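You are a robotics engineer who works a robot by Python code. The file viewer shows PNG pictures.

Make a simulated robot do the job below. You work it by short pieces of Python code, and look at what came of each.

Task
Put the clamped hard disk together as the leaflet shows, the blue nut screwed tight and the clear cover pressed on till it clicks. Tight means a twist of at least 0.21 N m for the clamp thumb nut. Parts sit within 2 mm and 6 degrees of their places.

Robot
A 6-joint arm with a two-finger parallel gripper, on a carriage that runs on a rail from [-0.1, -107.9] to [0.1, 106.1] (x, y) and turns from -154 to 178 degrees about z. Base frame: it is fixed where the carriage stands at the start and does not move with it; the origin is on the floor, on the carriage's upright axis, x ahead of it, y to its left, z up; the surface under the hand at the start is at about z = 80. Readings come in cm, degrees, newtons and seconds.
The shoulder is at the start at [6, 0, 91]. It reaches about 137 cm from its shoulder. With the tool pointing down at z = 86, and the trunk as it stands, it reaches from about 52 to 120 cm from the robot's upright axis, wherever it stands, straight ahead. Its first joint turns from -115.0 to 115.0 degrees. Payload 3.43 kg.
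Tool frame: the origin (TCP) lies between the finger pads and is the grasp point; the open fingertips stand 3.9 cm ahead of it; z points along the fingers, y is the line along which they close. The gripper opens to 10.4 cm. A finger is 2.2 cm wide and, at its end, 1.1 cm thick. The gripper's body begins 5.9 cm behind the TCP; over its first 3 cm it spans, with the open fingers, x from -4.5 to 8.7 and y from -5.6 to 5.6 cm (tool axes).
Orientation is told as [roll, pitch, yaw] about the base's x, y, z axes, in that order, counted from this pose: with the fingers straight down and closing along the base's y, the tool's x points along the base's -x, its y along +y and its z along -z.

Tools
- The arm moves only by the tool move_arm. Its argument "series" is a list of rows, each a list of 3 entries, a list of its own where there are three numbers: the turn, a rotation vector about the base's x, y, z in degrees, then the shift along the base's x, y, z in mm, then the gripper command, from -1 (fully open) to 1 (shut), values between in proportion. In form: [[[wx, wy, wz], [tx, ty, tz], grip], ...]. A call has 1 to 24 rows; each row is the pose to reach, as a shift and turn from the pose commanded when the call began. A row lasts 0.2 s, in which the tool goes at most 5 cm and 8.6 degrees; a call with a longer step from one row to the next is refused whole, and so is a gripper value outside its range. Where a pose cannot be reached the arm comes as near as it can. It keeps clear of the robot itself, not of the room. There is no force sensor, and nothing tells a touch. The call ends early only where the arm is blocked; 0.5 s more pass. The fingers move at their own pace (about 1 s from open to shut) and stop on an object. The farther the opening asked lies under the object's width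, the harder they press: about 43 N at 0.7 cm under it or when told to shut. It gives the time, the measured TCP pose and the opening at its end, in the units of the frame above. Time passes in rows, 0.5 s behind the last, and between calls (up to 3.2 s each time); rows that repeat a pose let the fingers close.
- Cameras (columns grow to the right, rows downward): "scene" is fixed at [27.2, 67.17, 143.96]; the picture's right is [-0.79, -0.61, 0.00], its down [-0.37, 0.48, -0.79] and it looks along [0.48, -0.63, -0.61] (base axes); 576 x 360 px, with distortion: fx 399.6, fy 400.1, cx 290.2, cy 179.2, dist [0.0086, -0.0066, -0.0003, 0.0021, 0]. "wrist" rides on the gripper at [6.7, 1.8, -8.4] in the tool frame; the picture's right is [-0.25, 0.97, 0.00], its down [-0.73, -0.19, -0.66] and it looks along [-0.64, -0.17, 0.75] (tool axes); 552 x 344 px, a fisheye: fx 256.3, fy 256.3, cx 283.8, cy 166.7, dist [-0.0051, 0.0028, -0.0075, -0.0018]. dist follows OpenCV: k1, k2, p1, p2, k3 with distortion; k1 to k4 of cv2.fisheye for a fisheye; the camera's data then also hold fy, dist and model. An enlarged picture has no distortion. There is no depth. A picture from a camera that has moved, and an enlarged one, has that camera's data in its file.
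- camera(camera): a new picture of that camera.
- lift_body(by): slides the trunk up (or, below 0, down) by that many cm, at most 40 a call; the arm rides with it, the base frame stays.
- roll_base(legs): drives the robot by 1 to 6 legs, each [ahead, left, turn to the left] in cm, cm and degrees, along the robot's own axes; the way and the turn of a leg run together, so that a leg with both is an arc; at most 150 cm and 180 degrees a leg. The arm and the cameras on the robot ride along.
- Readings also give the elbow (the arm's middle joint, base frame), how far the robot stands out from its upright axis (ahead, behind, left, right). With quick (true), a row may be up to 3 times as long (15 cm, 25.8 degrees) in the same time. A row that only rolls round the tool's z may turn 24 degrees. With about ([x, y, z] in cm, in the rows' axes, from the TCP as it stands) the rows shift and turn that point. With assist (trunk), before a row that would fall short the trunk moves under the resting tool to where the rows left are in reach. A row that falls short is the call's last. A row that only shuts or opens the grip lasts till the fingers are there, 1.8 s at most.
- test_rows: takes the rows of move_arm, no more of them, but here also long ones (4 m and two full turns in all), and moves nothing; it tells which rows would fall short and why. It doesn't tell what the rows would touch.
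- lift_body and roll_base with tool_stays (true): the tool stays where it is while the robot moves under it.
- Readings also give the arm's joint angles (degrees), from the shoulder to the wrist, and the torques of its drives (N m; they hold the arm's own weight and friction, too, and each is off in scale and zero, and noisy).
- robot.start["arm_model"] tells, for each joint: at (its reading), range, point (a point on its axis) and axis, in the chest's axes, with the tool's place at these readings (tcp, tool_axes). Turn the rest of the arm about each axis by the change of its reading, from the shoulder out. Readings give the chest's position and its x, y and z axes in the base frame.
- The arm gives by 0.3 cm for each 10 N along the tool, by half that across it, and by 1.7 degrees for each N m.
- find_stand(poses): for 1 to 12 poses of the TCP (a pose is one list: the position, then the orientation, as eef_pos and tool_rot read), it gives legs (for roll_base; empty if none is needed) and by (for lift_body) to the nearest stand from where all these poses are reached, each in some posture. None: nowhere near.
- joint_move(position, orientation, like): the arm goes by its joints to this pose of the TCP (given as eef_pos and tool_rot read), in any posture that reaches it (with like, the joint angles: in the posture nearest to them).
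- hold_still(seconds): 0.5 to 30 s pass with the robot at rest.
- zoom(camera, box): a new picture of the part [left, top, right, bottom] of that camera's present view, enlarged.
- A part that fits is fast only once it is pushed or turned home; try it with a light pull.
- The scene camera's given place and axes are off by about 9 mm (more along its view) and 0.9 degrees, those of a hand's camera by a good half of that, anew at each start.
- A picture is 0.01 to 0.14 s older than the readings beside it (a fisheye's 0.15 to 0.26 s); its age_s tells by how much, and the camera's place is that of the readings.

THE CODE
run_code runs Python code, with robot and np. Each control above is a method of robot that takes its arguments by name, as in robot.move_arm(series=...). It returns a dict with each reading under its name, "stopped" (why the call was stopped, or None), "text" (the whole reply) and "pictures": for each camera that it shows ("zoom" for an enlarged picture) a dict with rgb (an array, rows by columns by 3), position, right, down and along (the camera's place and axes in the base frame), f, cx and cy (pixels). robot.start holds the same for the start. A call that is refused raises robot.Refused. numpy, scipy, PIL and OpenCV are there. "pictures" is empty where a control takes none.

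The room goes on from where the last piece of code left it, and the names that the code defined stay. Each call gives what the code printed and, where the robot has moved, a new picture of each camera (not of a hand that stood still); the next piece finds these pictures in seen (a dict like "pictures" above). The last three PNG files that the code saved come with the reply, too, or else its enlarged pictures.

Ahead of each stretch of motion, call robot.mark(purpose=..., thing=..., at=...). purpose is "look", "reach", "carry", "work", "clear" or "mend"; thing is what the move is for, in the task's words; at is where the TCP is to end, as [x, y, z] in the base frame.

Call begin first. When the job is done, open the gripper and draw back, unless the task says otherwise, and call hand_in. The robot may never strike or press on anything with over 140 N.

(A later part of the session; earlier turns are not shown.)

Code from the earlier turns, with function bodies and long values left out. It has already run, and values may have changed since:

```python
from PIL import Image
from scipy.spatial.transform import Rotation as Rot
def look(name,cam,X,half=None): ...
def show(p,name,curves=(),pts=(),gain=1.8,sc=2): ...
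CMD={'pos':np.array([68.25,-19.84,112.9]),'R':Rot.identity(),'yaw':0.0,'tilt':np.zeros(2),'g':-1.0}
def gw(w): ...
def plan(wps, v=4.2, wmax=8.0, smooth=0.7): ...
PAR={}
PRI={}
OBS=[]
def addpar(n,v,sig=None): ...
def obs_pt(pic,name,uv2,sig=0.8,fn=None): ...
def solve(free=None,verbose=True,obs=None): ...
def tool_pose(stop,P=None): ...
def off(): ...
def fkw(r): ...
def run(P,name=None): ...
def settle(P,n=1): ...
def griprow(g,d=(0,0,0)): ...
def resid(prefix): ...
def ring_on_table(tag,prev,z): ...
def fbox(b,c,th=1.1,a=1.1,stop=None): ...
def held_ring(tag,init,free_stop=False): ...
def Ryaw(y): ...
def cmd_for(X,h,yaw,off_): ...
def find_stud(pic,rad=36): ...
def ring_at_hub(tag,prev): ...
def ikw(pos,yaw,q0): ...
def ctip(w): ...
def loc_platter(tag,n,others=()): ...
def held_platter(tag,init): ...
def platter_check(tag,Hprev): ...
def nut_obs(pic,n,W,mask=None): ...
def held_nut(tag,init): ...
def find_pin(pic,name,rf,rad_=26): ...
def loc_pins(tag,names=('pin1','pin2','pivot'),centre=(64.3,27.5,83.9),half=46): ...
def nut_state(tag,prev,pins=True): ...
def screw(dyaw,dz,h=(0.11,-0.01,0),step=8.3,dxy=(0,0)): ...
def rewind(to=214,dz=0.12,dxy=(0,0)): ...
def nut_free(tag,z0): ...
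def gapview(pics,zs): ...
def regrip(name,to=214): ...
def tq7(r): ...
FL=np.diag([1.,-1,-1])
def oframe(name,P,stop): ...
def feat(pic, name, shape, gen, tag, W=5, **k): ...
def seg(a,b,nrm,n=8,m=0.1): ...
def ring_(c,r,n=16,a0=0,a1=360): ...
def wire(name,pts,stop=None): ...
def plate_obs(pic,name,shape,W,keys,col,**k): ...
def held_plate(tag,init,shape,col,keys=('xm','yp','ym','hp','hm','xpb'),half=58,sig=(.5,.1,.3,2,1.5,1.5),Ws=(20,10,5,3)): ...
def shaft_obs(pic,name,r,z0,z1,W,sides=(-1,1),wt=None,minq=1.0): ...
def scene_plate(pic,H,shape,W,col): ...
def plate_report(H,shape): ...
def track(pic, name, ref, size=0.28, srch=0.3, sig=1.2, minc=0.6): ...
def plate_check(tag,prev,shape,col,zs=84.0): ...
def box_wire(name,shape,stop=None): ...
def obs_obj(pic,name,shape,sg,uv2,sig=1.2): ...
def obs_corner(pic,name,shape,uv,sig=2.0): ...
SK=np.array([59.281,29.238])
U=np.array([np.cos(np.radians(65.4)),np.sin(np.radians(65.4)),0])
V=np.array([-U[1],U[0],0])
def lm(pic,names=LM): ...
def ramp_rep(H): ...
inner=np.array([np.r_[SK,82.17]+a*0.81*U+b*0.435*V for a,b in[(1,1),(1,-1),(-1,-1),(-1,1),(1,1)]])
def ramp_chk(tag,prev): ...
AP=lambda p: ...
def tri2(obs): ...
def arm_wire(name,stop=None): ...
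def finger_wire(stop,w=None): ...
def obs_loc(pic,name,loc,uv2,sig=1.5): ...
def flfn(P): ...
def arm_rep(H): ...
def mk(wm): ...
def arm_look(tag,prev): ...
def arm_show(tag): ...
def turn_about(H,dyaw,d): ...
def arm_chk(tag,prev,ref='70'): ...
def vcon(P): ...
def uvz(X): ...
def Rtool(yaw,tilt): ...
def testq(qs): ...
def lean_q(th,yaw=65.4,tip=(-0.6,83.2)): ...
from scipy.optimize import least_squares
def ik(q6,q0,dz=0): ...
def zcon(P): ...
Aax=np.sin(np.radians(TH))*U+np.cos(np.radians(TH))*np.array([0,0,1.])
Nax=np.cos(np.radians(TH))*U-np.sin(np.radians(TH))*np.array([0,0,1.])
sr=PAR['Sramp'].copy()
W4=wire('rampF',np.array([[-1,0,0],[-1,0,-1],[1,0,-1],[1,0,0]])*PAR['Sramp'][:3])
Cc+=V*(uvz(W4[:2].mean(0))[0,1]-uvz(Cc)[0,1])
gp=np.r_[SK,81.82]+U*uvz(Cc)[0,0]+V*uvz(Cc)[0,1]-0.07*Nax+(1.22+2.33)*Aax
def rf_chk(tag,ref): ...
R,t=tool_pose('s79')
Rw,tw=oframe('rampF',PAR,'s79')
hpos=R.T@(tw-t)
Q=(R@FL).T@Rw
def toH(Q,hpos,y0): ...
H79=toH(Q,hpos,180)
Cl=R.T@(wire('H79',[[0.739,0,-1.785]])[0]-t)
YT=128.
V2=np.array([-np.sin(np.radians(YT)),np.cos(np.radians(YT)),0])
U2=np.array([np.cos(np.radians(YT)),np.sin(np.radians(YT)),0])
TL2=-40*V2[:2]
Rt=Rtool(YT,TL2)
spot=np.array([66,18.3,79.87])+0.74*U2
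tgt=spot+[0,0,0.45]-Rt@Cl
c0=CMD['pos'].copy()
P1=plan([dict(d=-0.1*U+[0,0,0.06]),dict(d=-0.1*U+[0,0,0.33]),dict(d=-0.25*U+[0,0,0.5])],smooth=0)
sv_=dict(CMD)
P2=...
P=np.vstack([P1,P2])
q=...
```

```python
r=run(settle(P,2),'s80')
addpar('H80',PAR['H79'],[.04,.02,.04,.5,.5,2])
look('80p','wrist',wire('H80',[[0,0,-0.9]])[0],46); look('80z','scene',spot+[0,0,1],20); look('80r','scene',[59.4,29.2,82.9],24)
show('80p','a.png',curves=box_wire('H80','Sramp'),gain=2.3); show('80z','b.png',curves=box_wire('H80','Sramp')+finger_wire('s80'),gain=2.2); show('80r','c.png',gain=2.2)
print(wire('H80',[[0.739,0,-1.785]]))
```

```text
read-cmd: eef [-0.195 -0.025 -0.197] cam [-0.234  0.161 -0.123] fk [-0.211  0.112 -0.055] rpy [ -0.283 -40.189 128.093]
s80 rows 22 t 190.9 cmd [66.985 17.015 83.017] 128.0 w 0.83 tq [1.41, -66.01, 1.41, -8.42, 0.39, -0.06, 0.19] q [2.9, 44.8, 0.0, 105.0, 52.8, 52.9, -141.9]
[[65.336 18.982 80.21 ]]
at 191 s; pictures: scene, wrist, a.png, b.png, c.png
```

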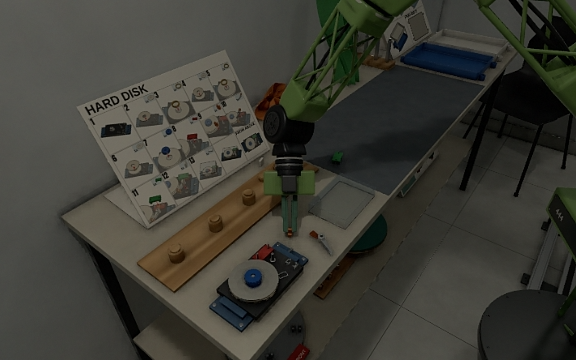

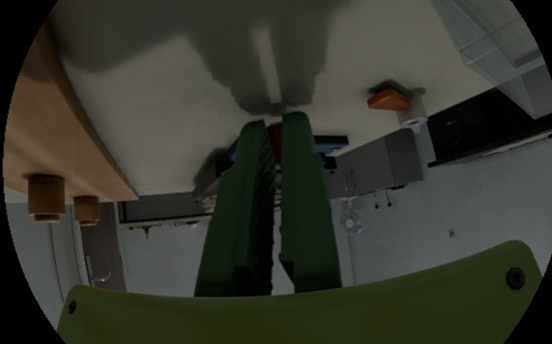

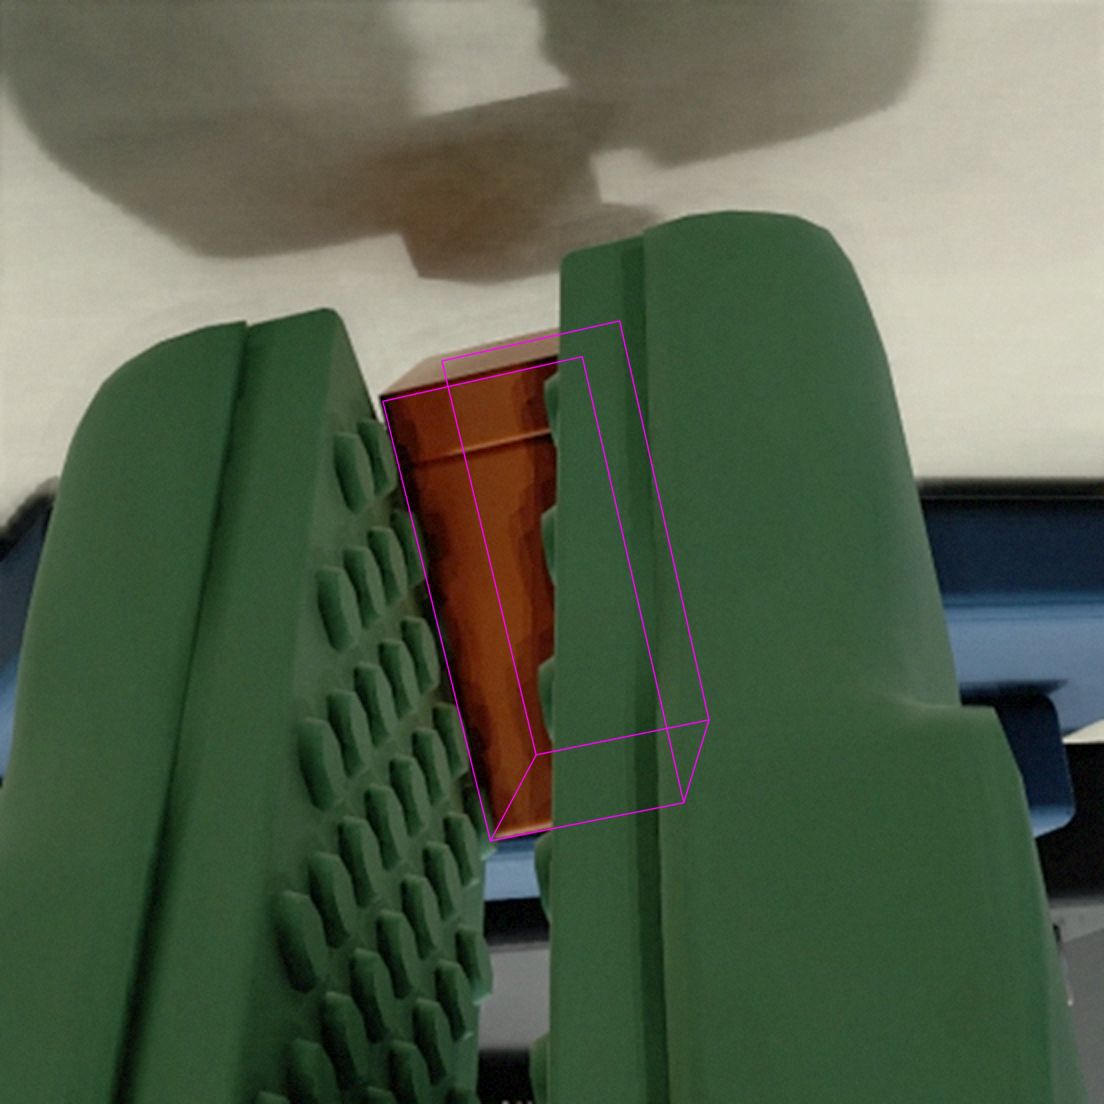

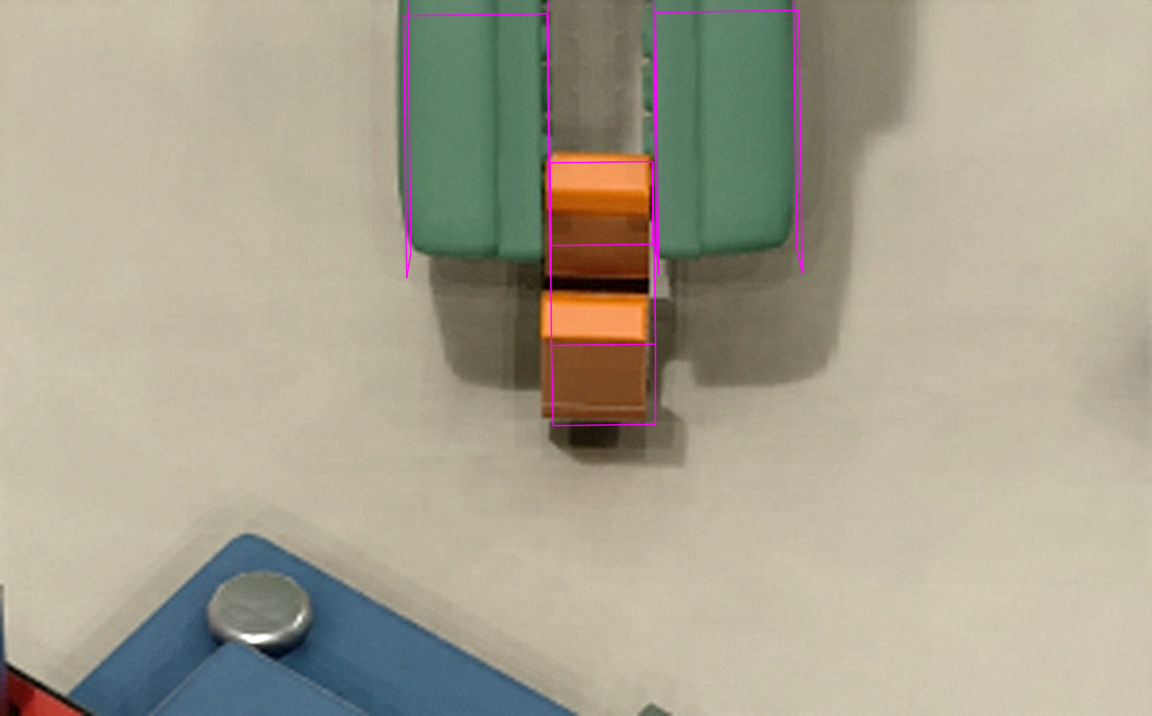

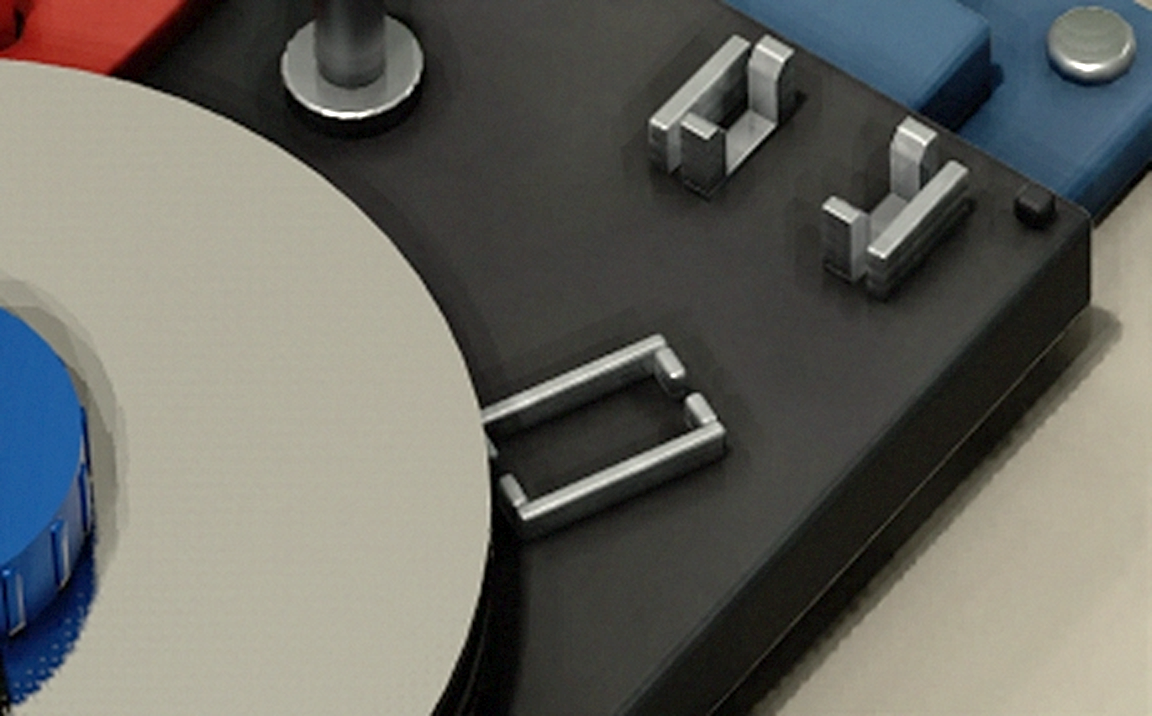

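```python
P=np.vstack([griprow(CMD['g'],(0,0,-0.2)),griprow(CMD['g'],(0,0,-0.38)),griprow(CMD['g'],(0,0,-0.38)),griprow(gw(0.7),(0,0,-0.38)),griprow(gw(1.1),(0,0,-0.36)),griprow(gw(1.6),(0,0,-0.28)),griprow(gw(1.6),(0,0,-0.28))])
r=run(P,'s81')
addpar('rampT',[spot[0]-0.74*U2[0]-0.2,spot[1]-0.74*U2[1]+0.1,79.87+1.785,YT,0,0],[.5,.5,.02,10,.1,.1])
look('81p','wrist',PAR['rampT'][:3]-[0,0,0.9],46); look('81z','scene',spot+[0,0,1],20)
show('81p','a.png',curves=box_wire('rampT','Sramp'),gain=2.3); show('81z','b.png',curves=box_wire('rampT','Sramp'),gain=2.2)
```

```text
read-cmd: eef [-0.145  0.085 -0.107] cam [-0.183  0.038 -0.099] fk [-0.195  0.121 -0.05 ] rpy [ -0.332 -40.191 128.118]
s81 rows 7 t 192.4 cmd [66.985 17.015 82.737] 128.0 w 1.61 tq [1.9, -66.73, 1.54, -9.31, 0.34, 0.1, 0.25] q [2.9, 45.0, 0.0, 105.0, 52.9, 52.8, -142.1]
at 192 s; pictures: scene, wrist, a.png, b.png
```

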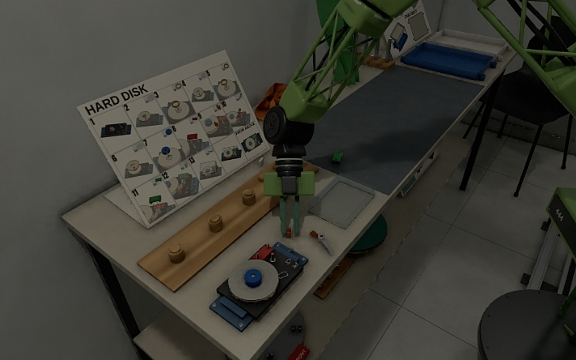

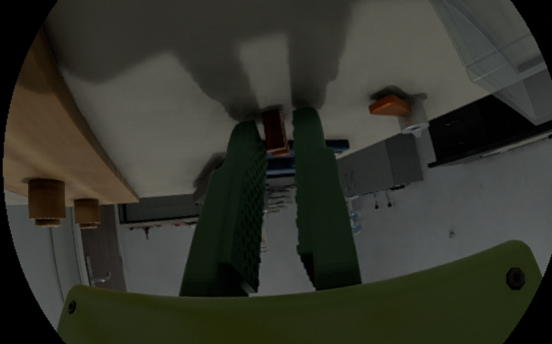

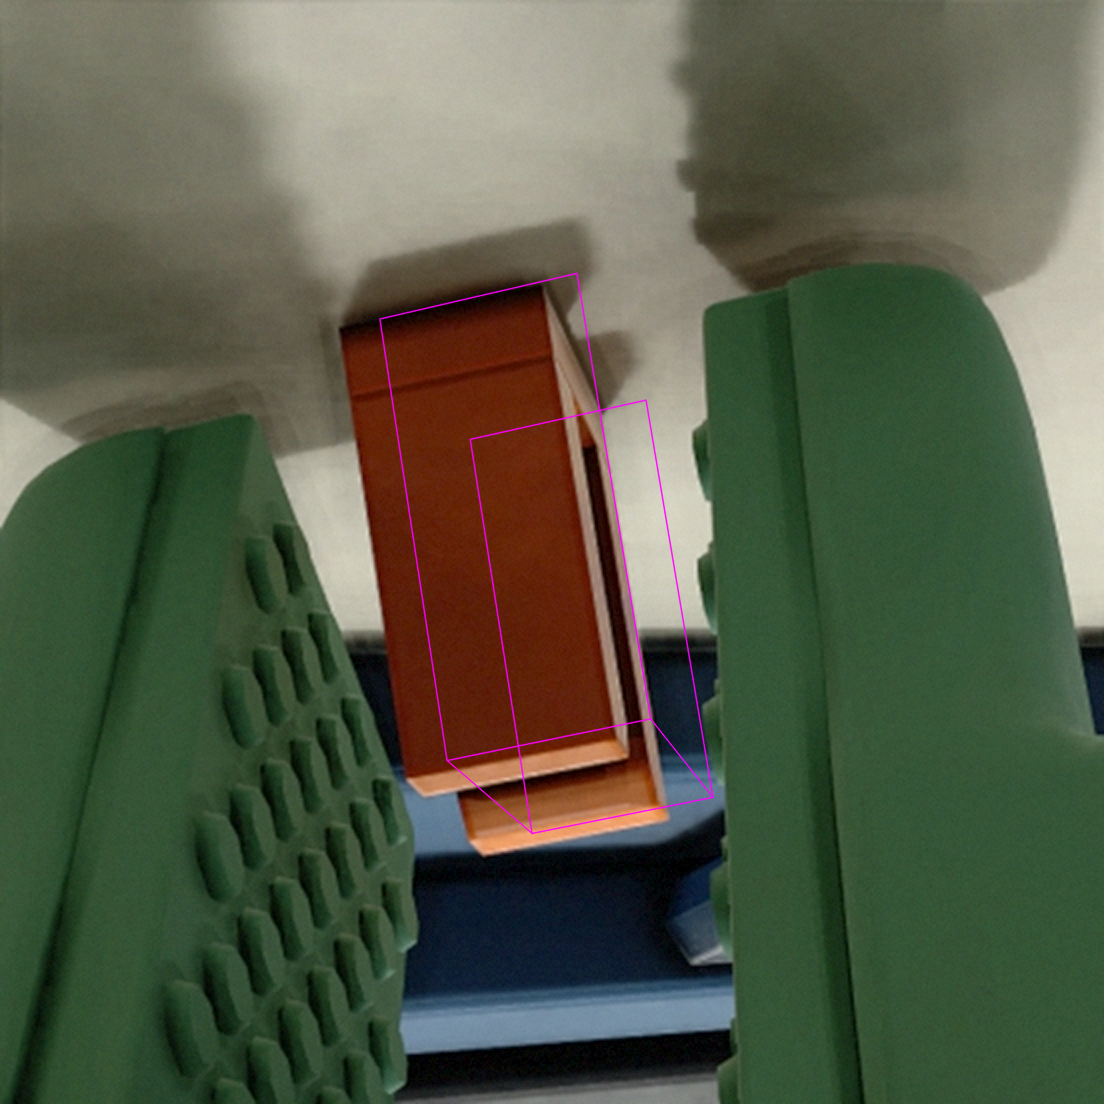

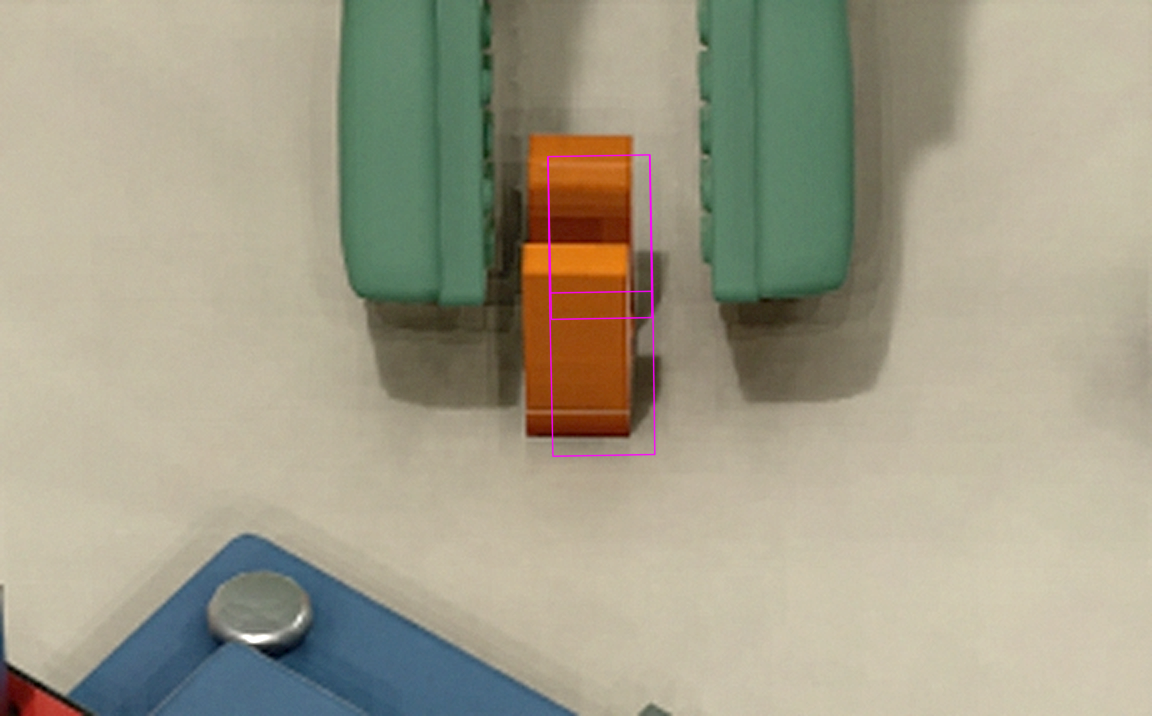

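```python
PRI['Ds81']=(np.zeros(6),np.array([.1]*3+[.15]*3))
for sg,uv in [((1,-1,-1),(527,436)),((1,1,-1),(629,436)),((1,-1,0),(523,276)),((1,1,0),(627,276)),((-1,-1,0),(530,136)),((-1,1,0),(633,136))]: obs_obj('81z','rampT','Sramp',sg,uv,1.2)
for sg,uv in [((-1,-1,-1),(340,329)),((-1,1,-1),(544,285)),((-1,-1,0),(408,779)),((-1,1,0),(619,739)),((1,-1,0),(484,856)),((1,1,0),(668,820))]: obs_obj('81p','rampT','Sramp',sg,uv,1.5)
solve(free=['rampT','Ds81'])
YR=PAR['rampT'][3]-0.2; RT=PAR['rampT'][:3]
tgt=cmd_for(RT,[-0.5,0,1.5],YR,np.array([-0.03,0.07,-0.08])); print(tgt,YR,CMD['pos'])
robot.mark(purpose='mend',thing='orange ramp',at=[float(x) for x in tgt])
P=plan([dict(p=CMD['pos']+[0.05,0.05,0.6]-0.15*U2*0,tilt=TL2*0.85,g=gw(2.0)),dict(p=tgt+[0,0,0.3],tilt=[0,0],yaw=YR),dict(p=tgt)],wmax=7.5,smooth=0.5)
for q in P:
    Rq=Rtool(q[3],q[4:6]); print(np.round(q[:6],2),'low corner',round(min((q[:3]+Rq@np.array([s,0,2.56]))[2] for s in (1.1,-1.1))-79.87,2),'ramp y',round((Rq.T@(RT-q[:3]))[1],2))
r=run(settle(P,2),'s82')
look('82p','wrist',PAR['rampT'][:3]-[0,0,0.9],46); look('82z','scene',spot+[0,0,1],20)
show('82p','a.png',curves=box_wire('rampT','Sramp'),gain=2.3); show('82z','b.png',curves=box_wire('rampT','Sramp')+finger_wire('s82'),gain=2.2)
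```

```text
rampT [ 66.047  18.346  81.659 125.39   -0.002   0.009] +- [0.015 0.018 0.019 0.353 0.094 0.097]
Ds81 [ 0.006  0.031 -0.1   -0.024 -0.003  0.012] +- [0.026 0.043 0.025 0.142 0.138 0.147]
rms 0.45 bad []
[66.365 17.868 83.239] 125.19011717320416 [66.985 17.015 82.737]
[ 66.99  17.02  82.84 128.    30.71  23.99] low corner 0.29 ramp y -0.07
[ 67.    17.08  83.22 127.91  26.93  21.04] low corner 0.61 ramp y -0.03
[ 66.91  17.22  83.37 127.46  21.66  16.92] low corner 0.73 ramp y -0.01
[ 66.77  17.38  83.42 126.88  16.15  12.62] low corner 0.76 ramp y -0.01
[ 66.63  17.55  83.46 126.31  10.64   8.31] low corner 0.84 ramp y -0.01
[ 66.49  17.71  83.5  125.73   5.13   4.01] low corner 0.96 ramp y -0.02
[ 66.39  17.84  83.47 125.28   0.84   0.65] low corner 1.02 ramp y -0.02
[ 66.37  17.87  83.29 125.19   0.     0.  ] low corner 0.86 ramp y -0.02
[ 66.37  17.87  83.24 125.19   0.     0.  ] low corner 0.81 ramp y -0.02
   read-cmd: eef [-0.175 -0.008 -0.089] cam [-0.093  0.004  0.02 ] fk [-0.098  0.085  0.072] rpy [ -0.394  -0.413 125.481]
s82 rows 11 t 194.7 cmd [66.365 17.868 83.239] 125.19 w 2.02 tq [1.73, -62.39, 1.14, -10.01, -0.24, -0.58, 0.01] q [-7.8, 40.6, 0.0, 105.7, 0.6, 33.3, -87.7]
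at 195 s; pictures: scene, wrist, a.png, b.png
```

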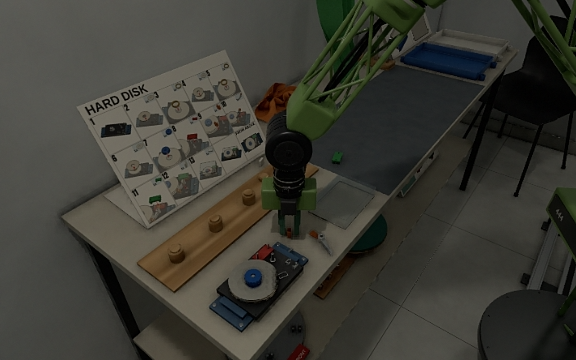

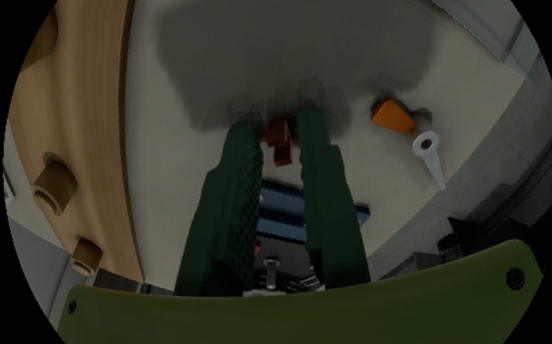

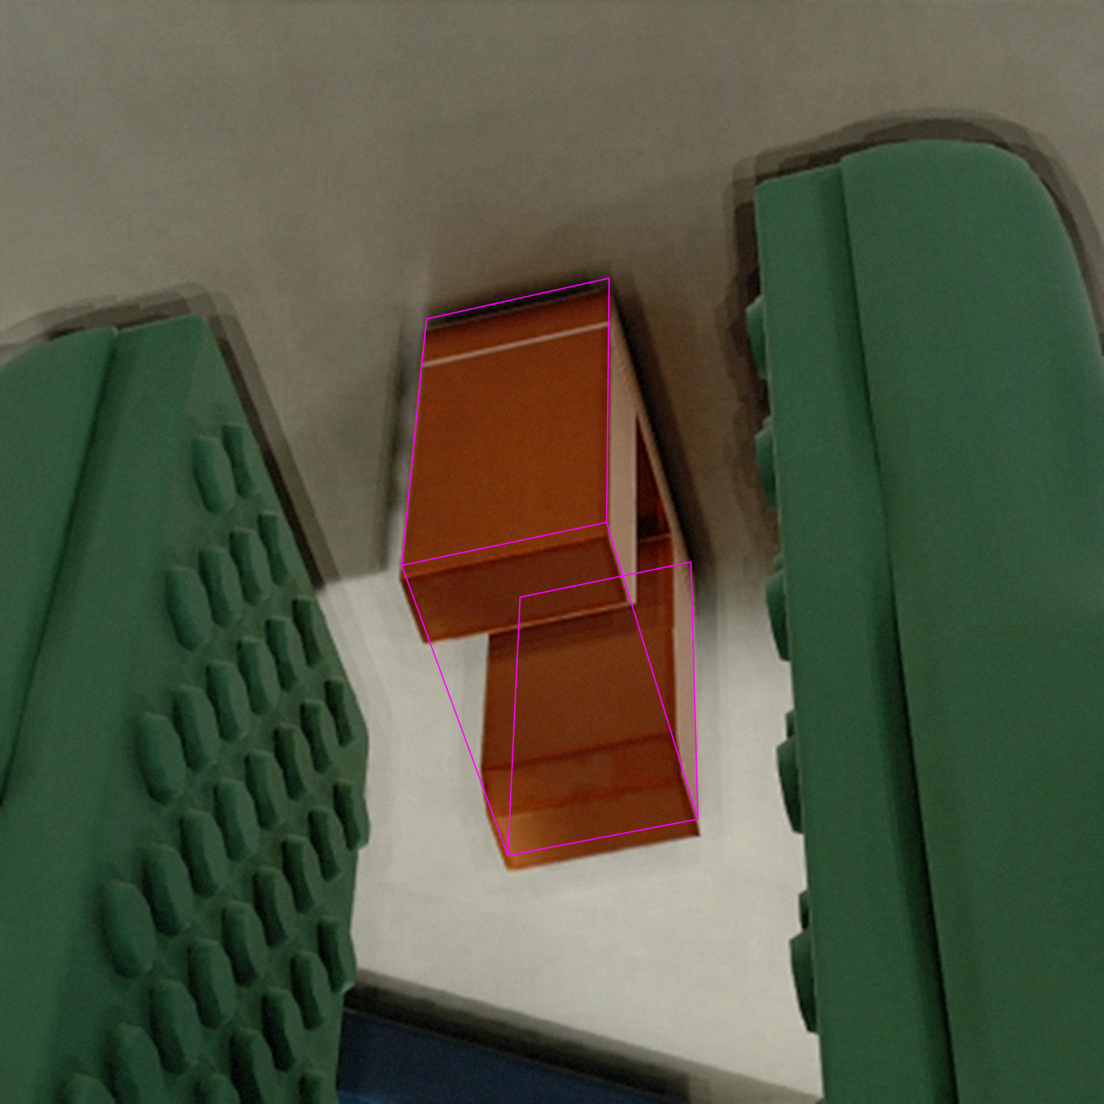

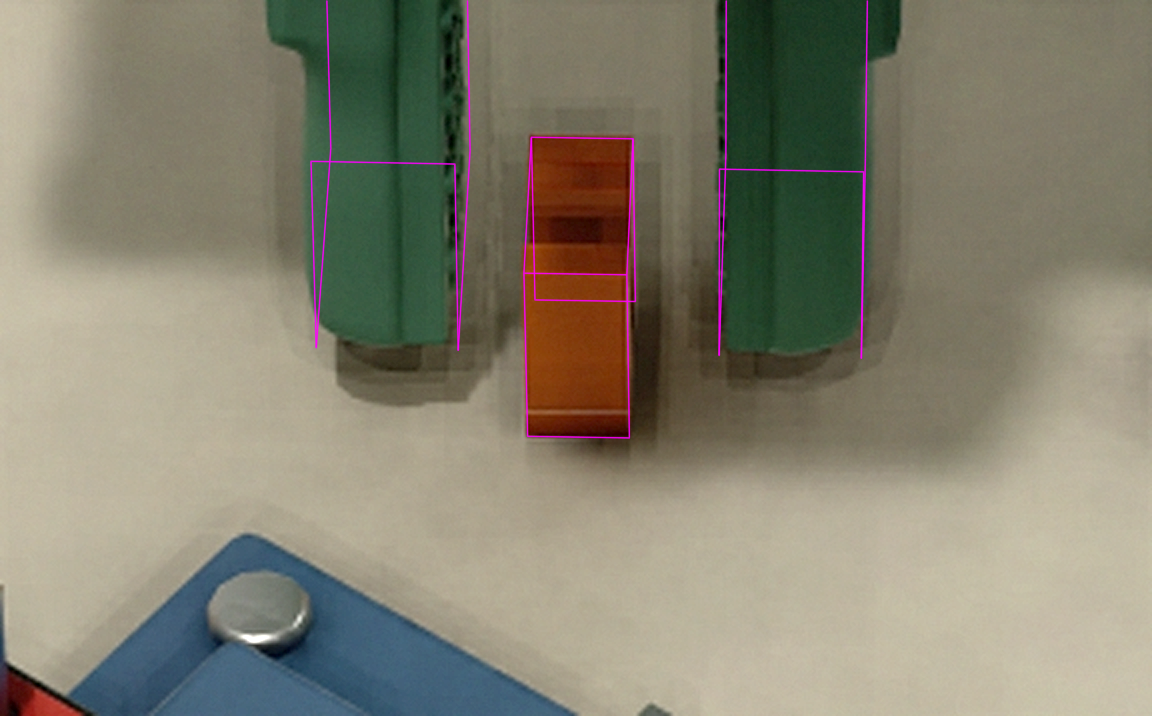

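```python
dv=-0.06*V2+[0,0,-0.03]
P=np.vstack([griprow(gw(1.3),dv),griprow(gw(0.25),dv),griprow(gw(0.25),dv),griprow(gw(0.25),dv)])
r=run(P,'s83')
look('83p','wrist',PAR['rampT'][:3]-[0,0,0.9],46); look('83z','scene',spot+[0,0,1],20)
R,t=tool_pose('s83'); addpar('H83',[*(R.T@(RT-t)),0,0,0],[.12,.05,.1,.7,.7,1]); PAR['H83'][1]=-0.015; PRI['H83'][0][1]=-0.015; print(PAR['H83'])
show('83p','a.png',curves=box_wire('H83','Sramp'),gain=2.3); show('83z','b.png',curves=box_wire('H83','Sramp'),gain=2.2)
```

```text
read-cmd: eef [-0.132 -0.104  0.061] cam [-0.03  -0.016  0.038] fk [-0.097  0.088  0.018] rpy [ -0.341  -0.412 125.461]
s83 rows 4 t 196.1 cmd [66.412 17.904 83.209] 125.19 w 0.8 tq [0.85, -63.57, 1.42, -9.6, -0.17, -0.7, 0.22] q [-7.8, 40.7, 0.0, 105.6, 0.6, 33.4, -87.7]
[-0.519 -0.015  1.599  0.     0.     0.   ]
at 196 s; pictures: scene, wrist, a.png, b.png
```

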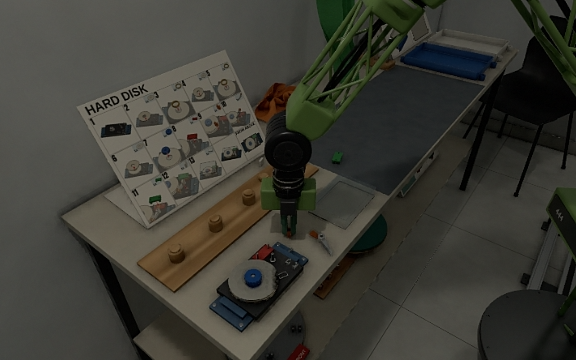

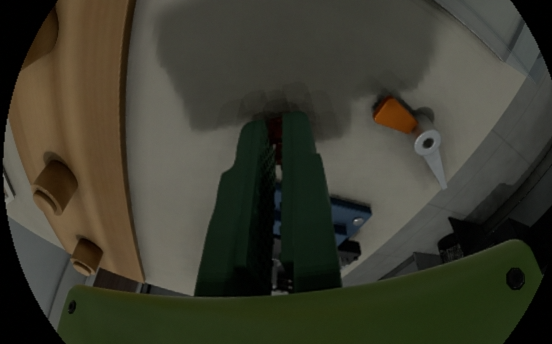

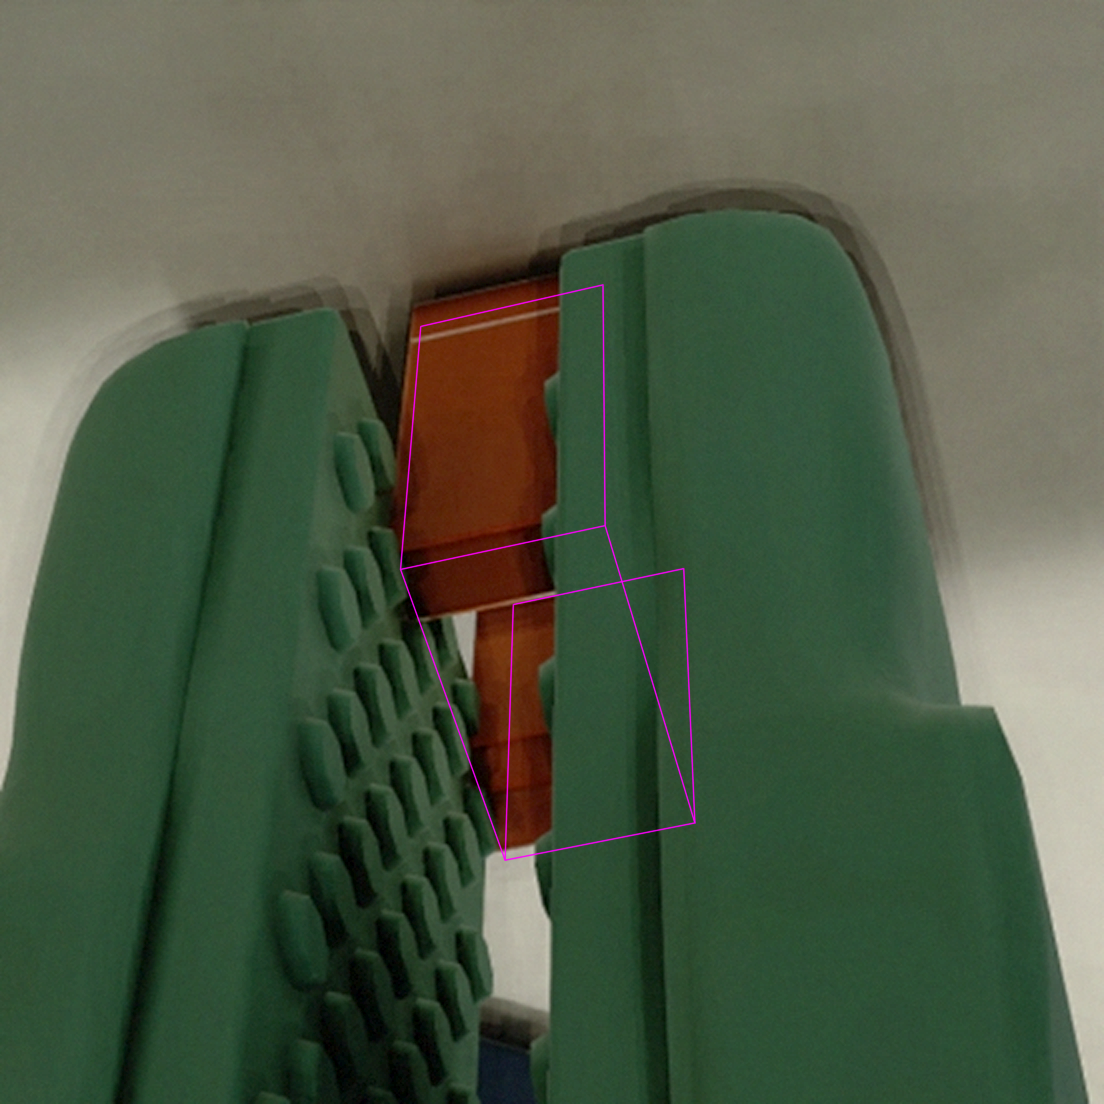

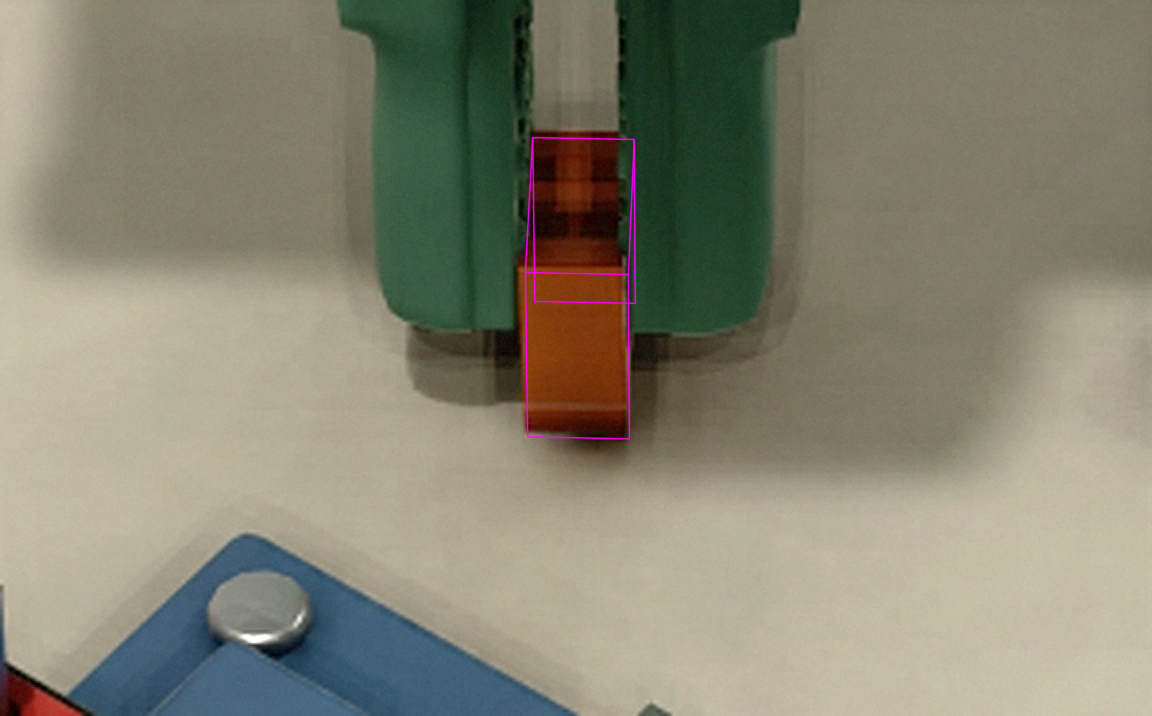

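```python
PRI['Ds83']=(np.zeros(6),np.array([.08]*3+[.12]*3))
for sg,uv in [((1,1,-1),(415,304)),((1,1,0),(393,553)),((-1,1,0),(499,851))]: obs_obj('83p','H83','Sramp',sg,uv,2.5)
for sg,uv in [((-1,1,-1),(522,430)),((-1,-1,-1),(624,432)),((-1,1,0),(519,266)),((-1,-1,0),(623,267))]: obs_obj('83z','H83','Sramp',sg,uv,1.2)
solve(free=['H83','Ds83']); print(wire('H83',[[0,0,-1.785]]))
h=PAR['H83'][:3].copy()
tgt=cmd_for([SK[0],SK[1],82.17+0.4+1.785],h,65.4+0.27,np.array([-0.1,0.02,0.04]))-0.03*U; print(tgt)
robot.mark(purpose='mend',thing='orange ramp',at=[float(x) for x in tgt-[0,0,0.75]])
P=plan([dict(d=[-0.3,0.5,4.4],yaw=118,v=2.2),dict(p=tgt+[0.25,-0.6,2.1],yaw=66),dict(p=tgt+[0,0,1.0],yaw=65.2,v=1),dict(p=tgt,v=0.7)])
print(np.round(P[:,:4],2))
r=run(settle(P,2),'s84')
def ramp_chk(tag,prev,sig=(.03,.02,.03,.5,.5,.5)):
    addpar('H'+tag,PAR['H'+prev],sig); H='H'+tag; hh=PAR['Sramp'][2]
    look(tag+'p','wrist',wire(H,[[0,0,-1.3]])[0],46); look(tag+'w','wrist',[61,27.5,82.3],92); look(tag+'z','scene',[59.3,29.2,82.8],24)
    PRI['Ds'+tag]=(np.zeros(6),np.array([.1]*3+[.15]*3))
    print([track(tag+'w',n,'59w') for n in ('fA','fB','fC','fD','pivot','pin1','pin2')])
    solve(free=['Ds'+tag]); ramp_show(tag)
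def ramp_show(tag):
    H='H'+tag; hh=PAR['Sramp'][2]
    X=wire(H,[[0,0,-hh],[0.741,0,-hh],[-0.741,0,-hh],[0,0,0]]); d=X-np.r_[SK,82.17]; print('u',d@U,'v',d@V,'z',d[:,2],'off',off())
    a=show(tag+'p',None,curves=box_wire(H,'Sramp')+[inner],pts=lm(tag+'p'),gain=2.5)[200:700,250:800];b=show(tag+'z',None,curves=box_wire(H,'Sramp')+[inner],pts=lm(tag+'z'),gain=2.5)[100:600,350:900]
    a2=show(tag+'p',None,gain=2.5)[200:700,250:800];b2=show(tag+'z',None,gain=3.5)[100:600,350:900]
    Image.fromarray(np.vstack([np.hstack([a,b]),np.hstack([a2,b2])])).save('a.png')
ramp_chk('84','83',(.05,.02,.05,.5,.5,.7))
```

```text
H83 [-0.438 -0.017  1.589 -0.08  -0.103 -0.153] +- [0.034 0.016 0.05  0.543 0.393 0.543]
Ds83 [ 0.025  0.035 -0.009  0.007 -0.    -0.   ] +- [0.041 0.06  0.07  0.119 0.119 0.12 ]
rms 0.43 bad []
[[66.113 18.321 79.875]]
[59.173 28.799 85.904]
[[ 66.38  17.96  83.73 124.34]
 [ 66.27  18.14  85.26 121.8 ]
 [ 65.98  18.59  86.92 117.75]
 [ 65.28  19.62  87.61 111.6 ]
 [ 64.34  21.    87.71 104.21]
 [ 63.38  22.41  87.77  96.73]
 [ 62.41  23.82  87.83  89.24]
 [ 61.45  25.23  87.88  81.76]
 [ 60.49  26.63  87.94  74.32]
 [ 59.69  27.85  87.82  68.22]
 [ 59.29  28.54  87.28  65.65]
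 [ 59.19  28.77  86.58  65.24]
 [ 59.17  28.8   86.07  65.2 ]
 [ 59.17  28.8   85.9   65.2 ]]
   read-cmd: eef [-0.093  0.061 -0.054] cam [ 0.046  0.053 -0.034] fk [-0.132  0.148  0.103] rpy [-0.042 -0.185 65.546]
s84 rows 16 t 199.4 cmd [59.173 28.799 85.904] 65.2 w 0.8 tq [1.81, -64.11, 1.18, -9.73, 0.0, -0.59, 0.14] q [-17.3, 40.2, 0.0, 101.7, 0.0, 37.9, -17.8]
[0.99, 1.0, 0.99, 1.0, 0.89, 0.99, 0.99]
Ds84 [-0.126 -0.035 -0.07  -0.008  0.007  0.028] +- [0.022 0.014 0.036 0.146 0.144 0.11 ]
rms 0.19 bad []
u [-0.031 -0.772  0.71  -0.032] v [0.092 0.091 0.093 0.09 ] z [0.303 0.302 0.303 2.088] off [-0.186  0.052 -0.058]
at 199 s; pictures: scene, wrist, a.png
```

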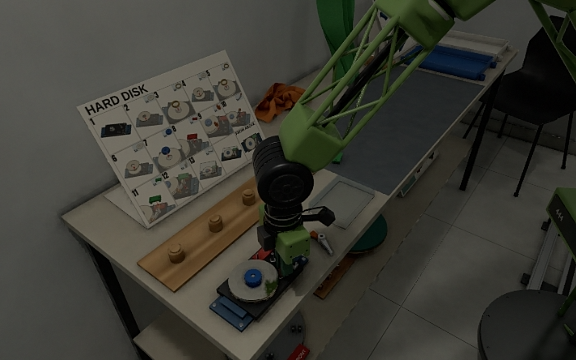

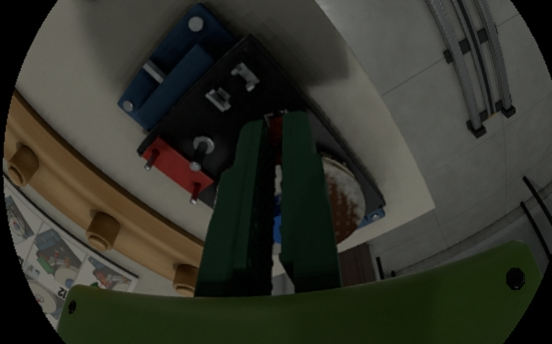

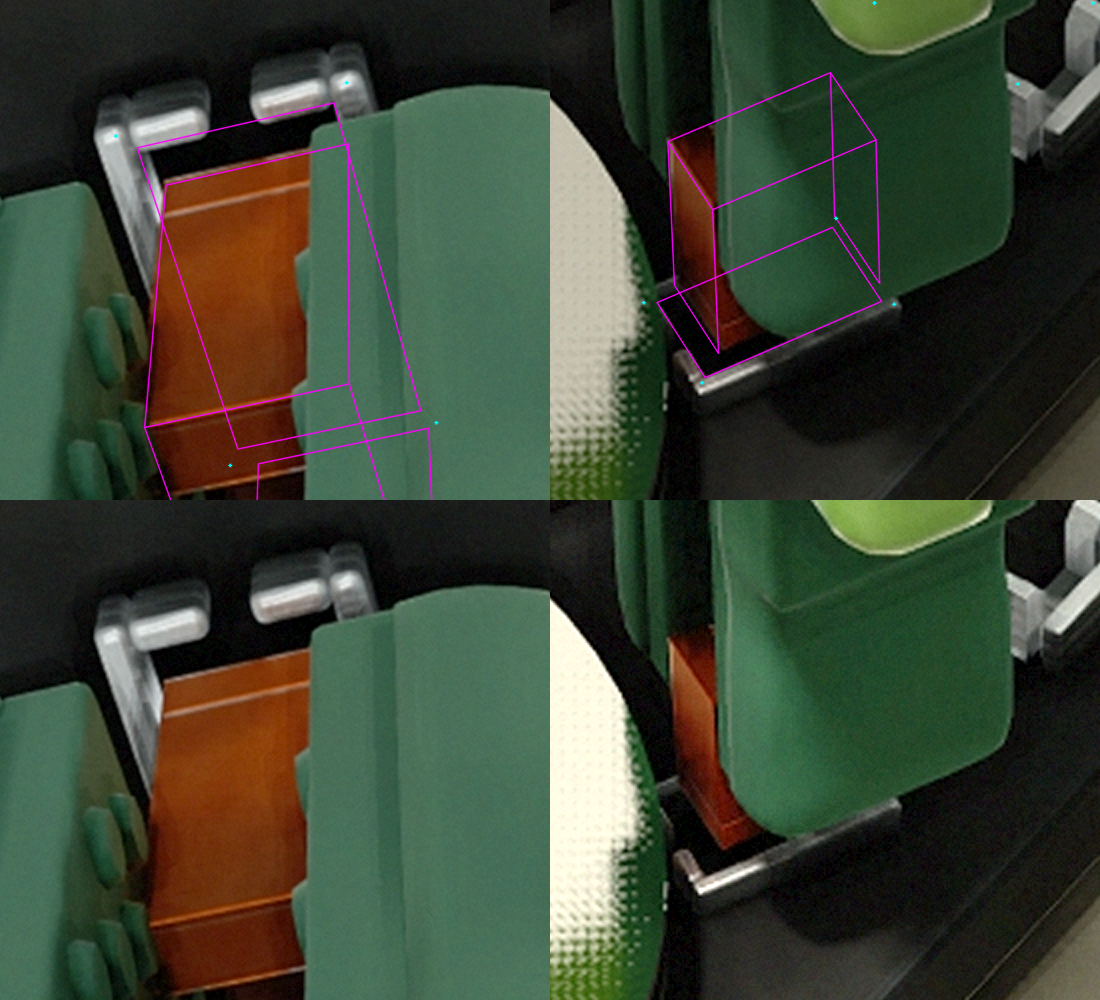

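```python
dv=0.05*U-0.08*V+[0,0,-0.22]
r=run(settle(plan([dict(d=dv,n=1)],smooth=0),2),'s85'); ramp_chk('85','84')
```

```text
read-cmd: eef [-0.186 -0.081 -0.094] cam [-0.015  0.003 -0.111] fk [-0.044  0.137  0.099] rpy [-0.033 -0.197 65.532]
s85 rows 3 t 200.1 cmd [59.266 28.811 85.684] 65.2 w 0.8 tq [1.03, -63.58, 1.59, -9.71, -0.18, -0.56, 0.11] q [-17.2, 40.4, 0.0, 101.6, 0.0, 37.8, -17.9]
[1.0, 1.0, 1.0, 1.0, 0.85, 0.98, 0.99]
Ds85 [-0.022  0.025 -0.015 -0.006 -0.012  0.048] +- [0.021 0.013 0.035 0.146 0.144 0.109]
rms 0.25 bad []
u [ 0.048 -0.693  0.789  0.046] v [-0.066 -0.067 -0.065 -0.068] z [0.098 0.097 0.098 1.883] off [-0.104  0.045 -0.044]
at 200 s; pictures: scene, wrist, a.png
```

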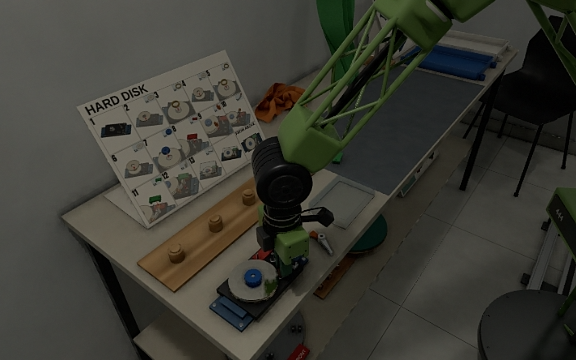

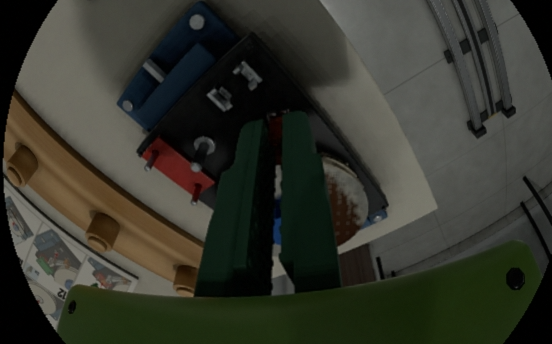

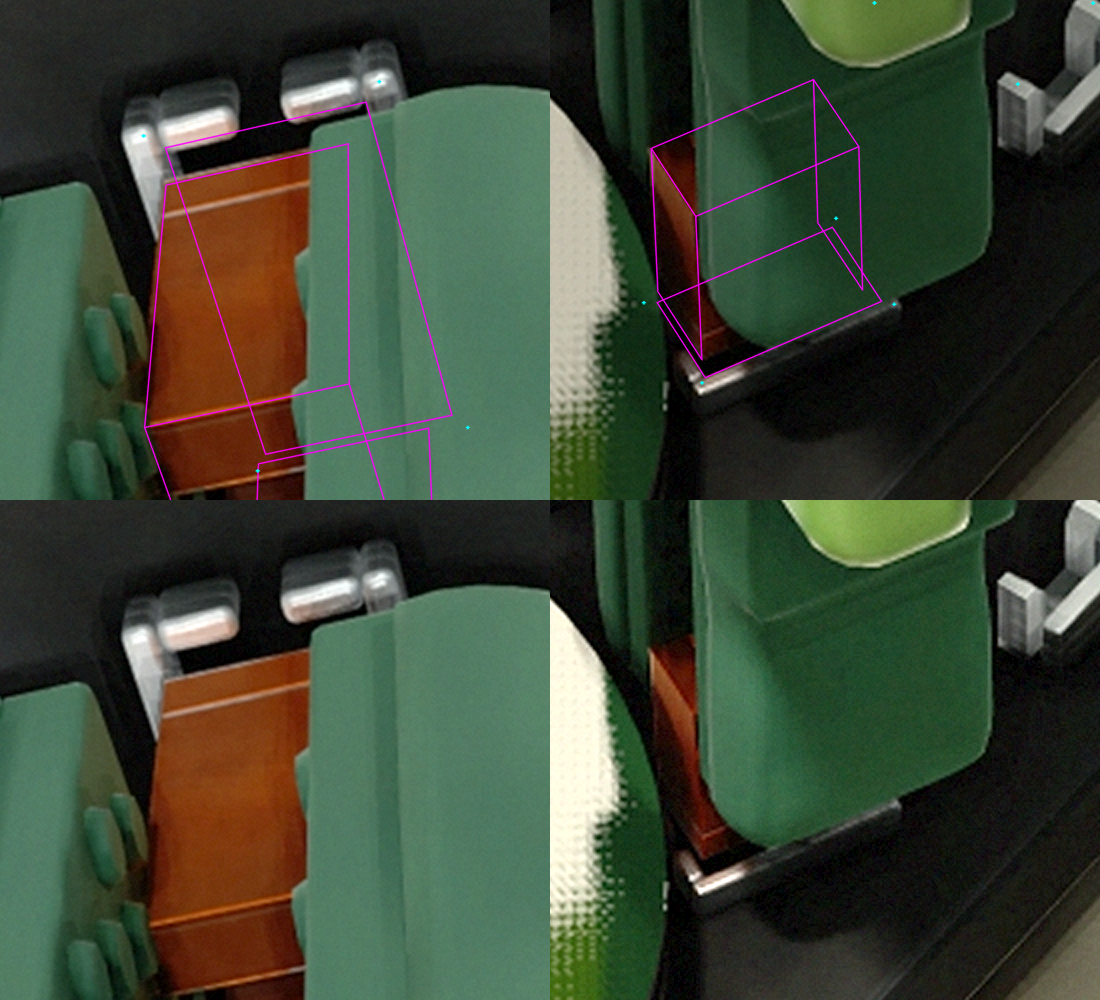

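```python
r=run(settle(plan([dict(d=0.065*V-0.025*U,n=1),dict(d=[0,0,-0.3],n=2)],smooth=0),2),'s86'); ramp_chk('86','85')
```

```text
read-cmd: eef [-0.047  0.095 -0.064] cam [ 0.015 -0.119 -0.253] fk [-0.1    0.148  0.008] rpy [-0.131 -0.143 65.518]
s86 rows 5 t 201.4 cmd [59.197 28.815 85.384] 65.2 w 0.8 tq [2.0, -63.36, 0.87, -10.03, 0.03, -0.45, 0.01] q [-17.3, 40.6, 0.0, 101.8, -0.1, 37.4, -17.7]
[1.0, 1.0, 0.99, 1.0, 0.82, 0.98, 0.99]
Ds86 [-0.081  0.017 -0.03  -0.004 -0.004  0.037] +- [0.021 0.013 0.034 0.146 0.144 0.107]
rms 0.16 bad []
u [ 0.023 -0.718  0.764  0.023] v [0.018 0.017 0.019 0.019] z [-0.285 -0.285 -0.285  1.5  ] off [-0.125  0.058 -0.126]
at 201 s; pictures: scene, wrist, a.png
```

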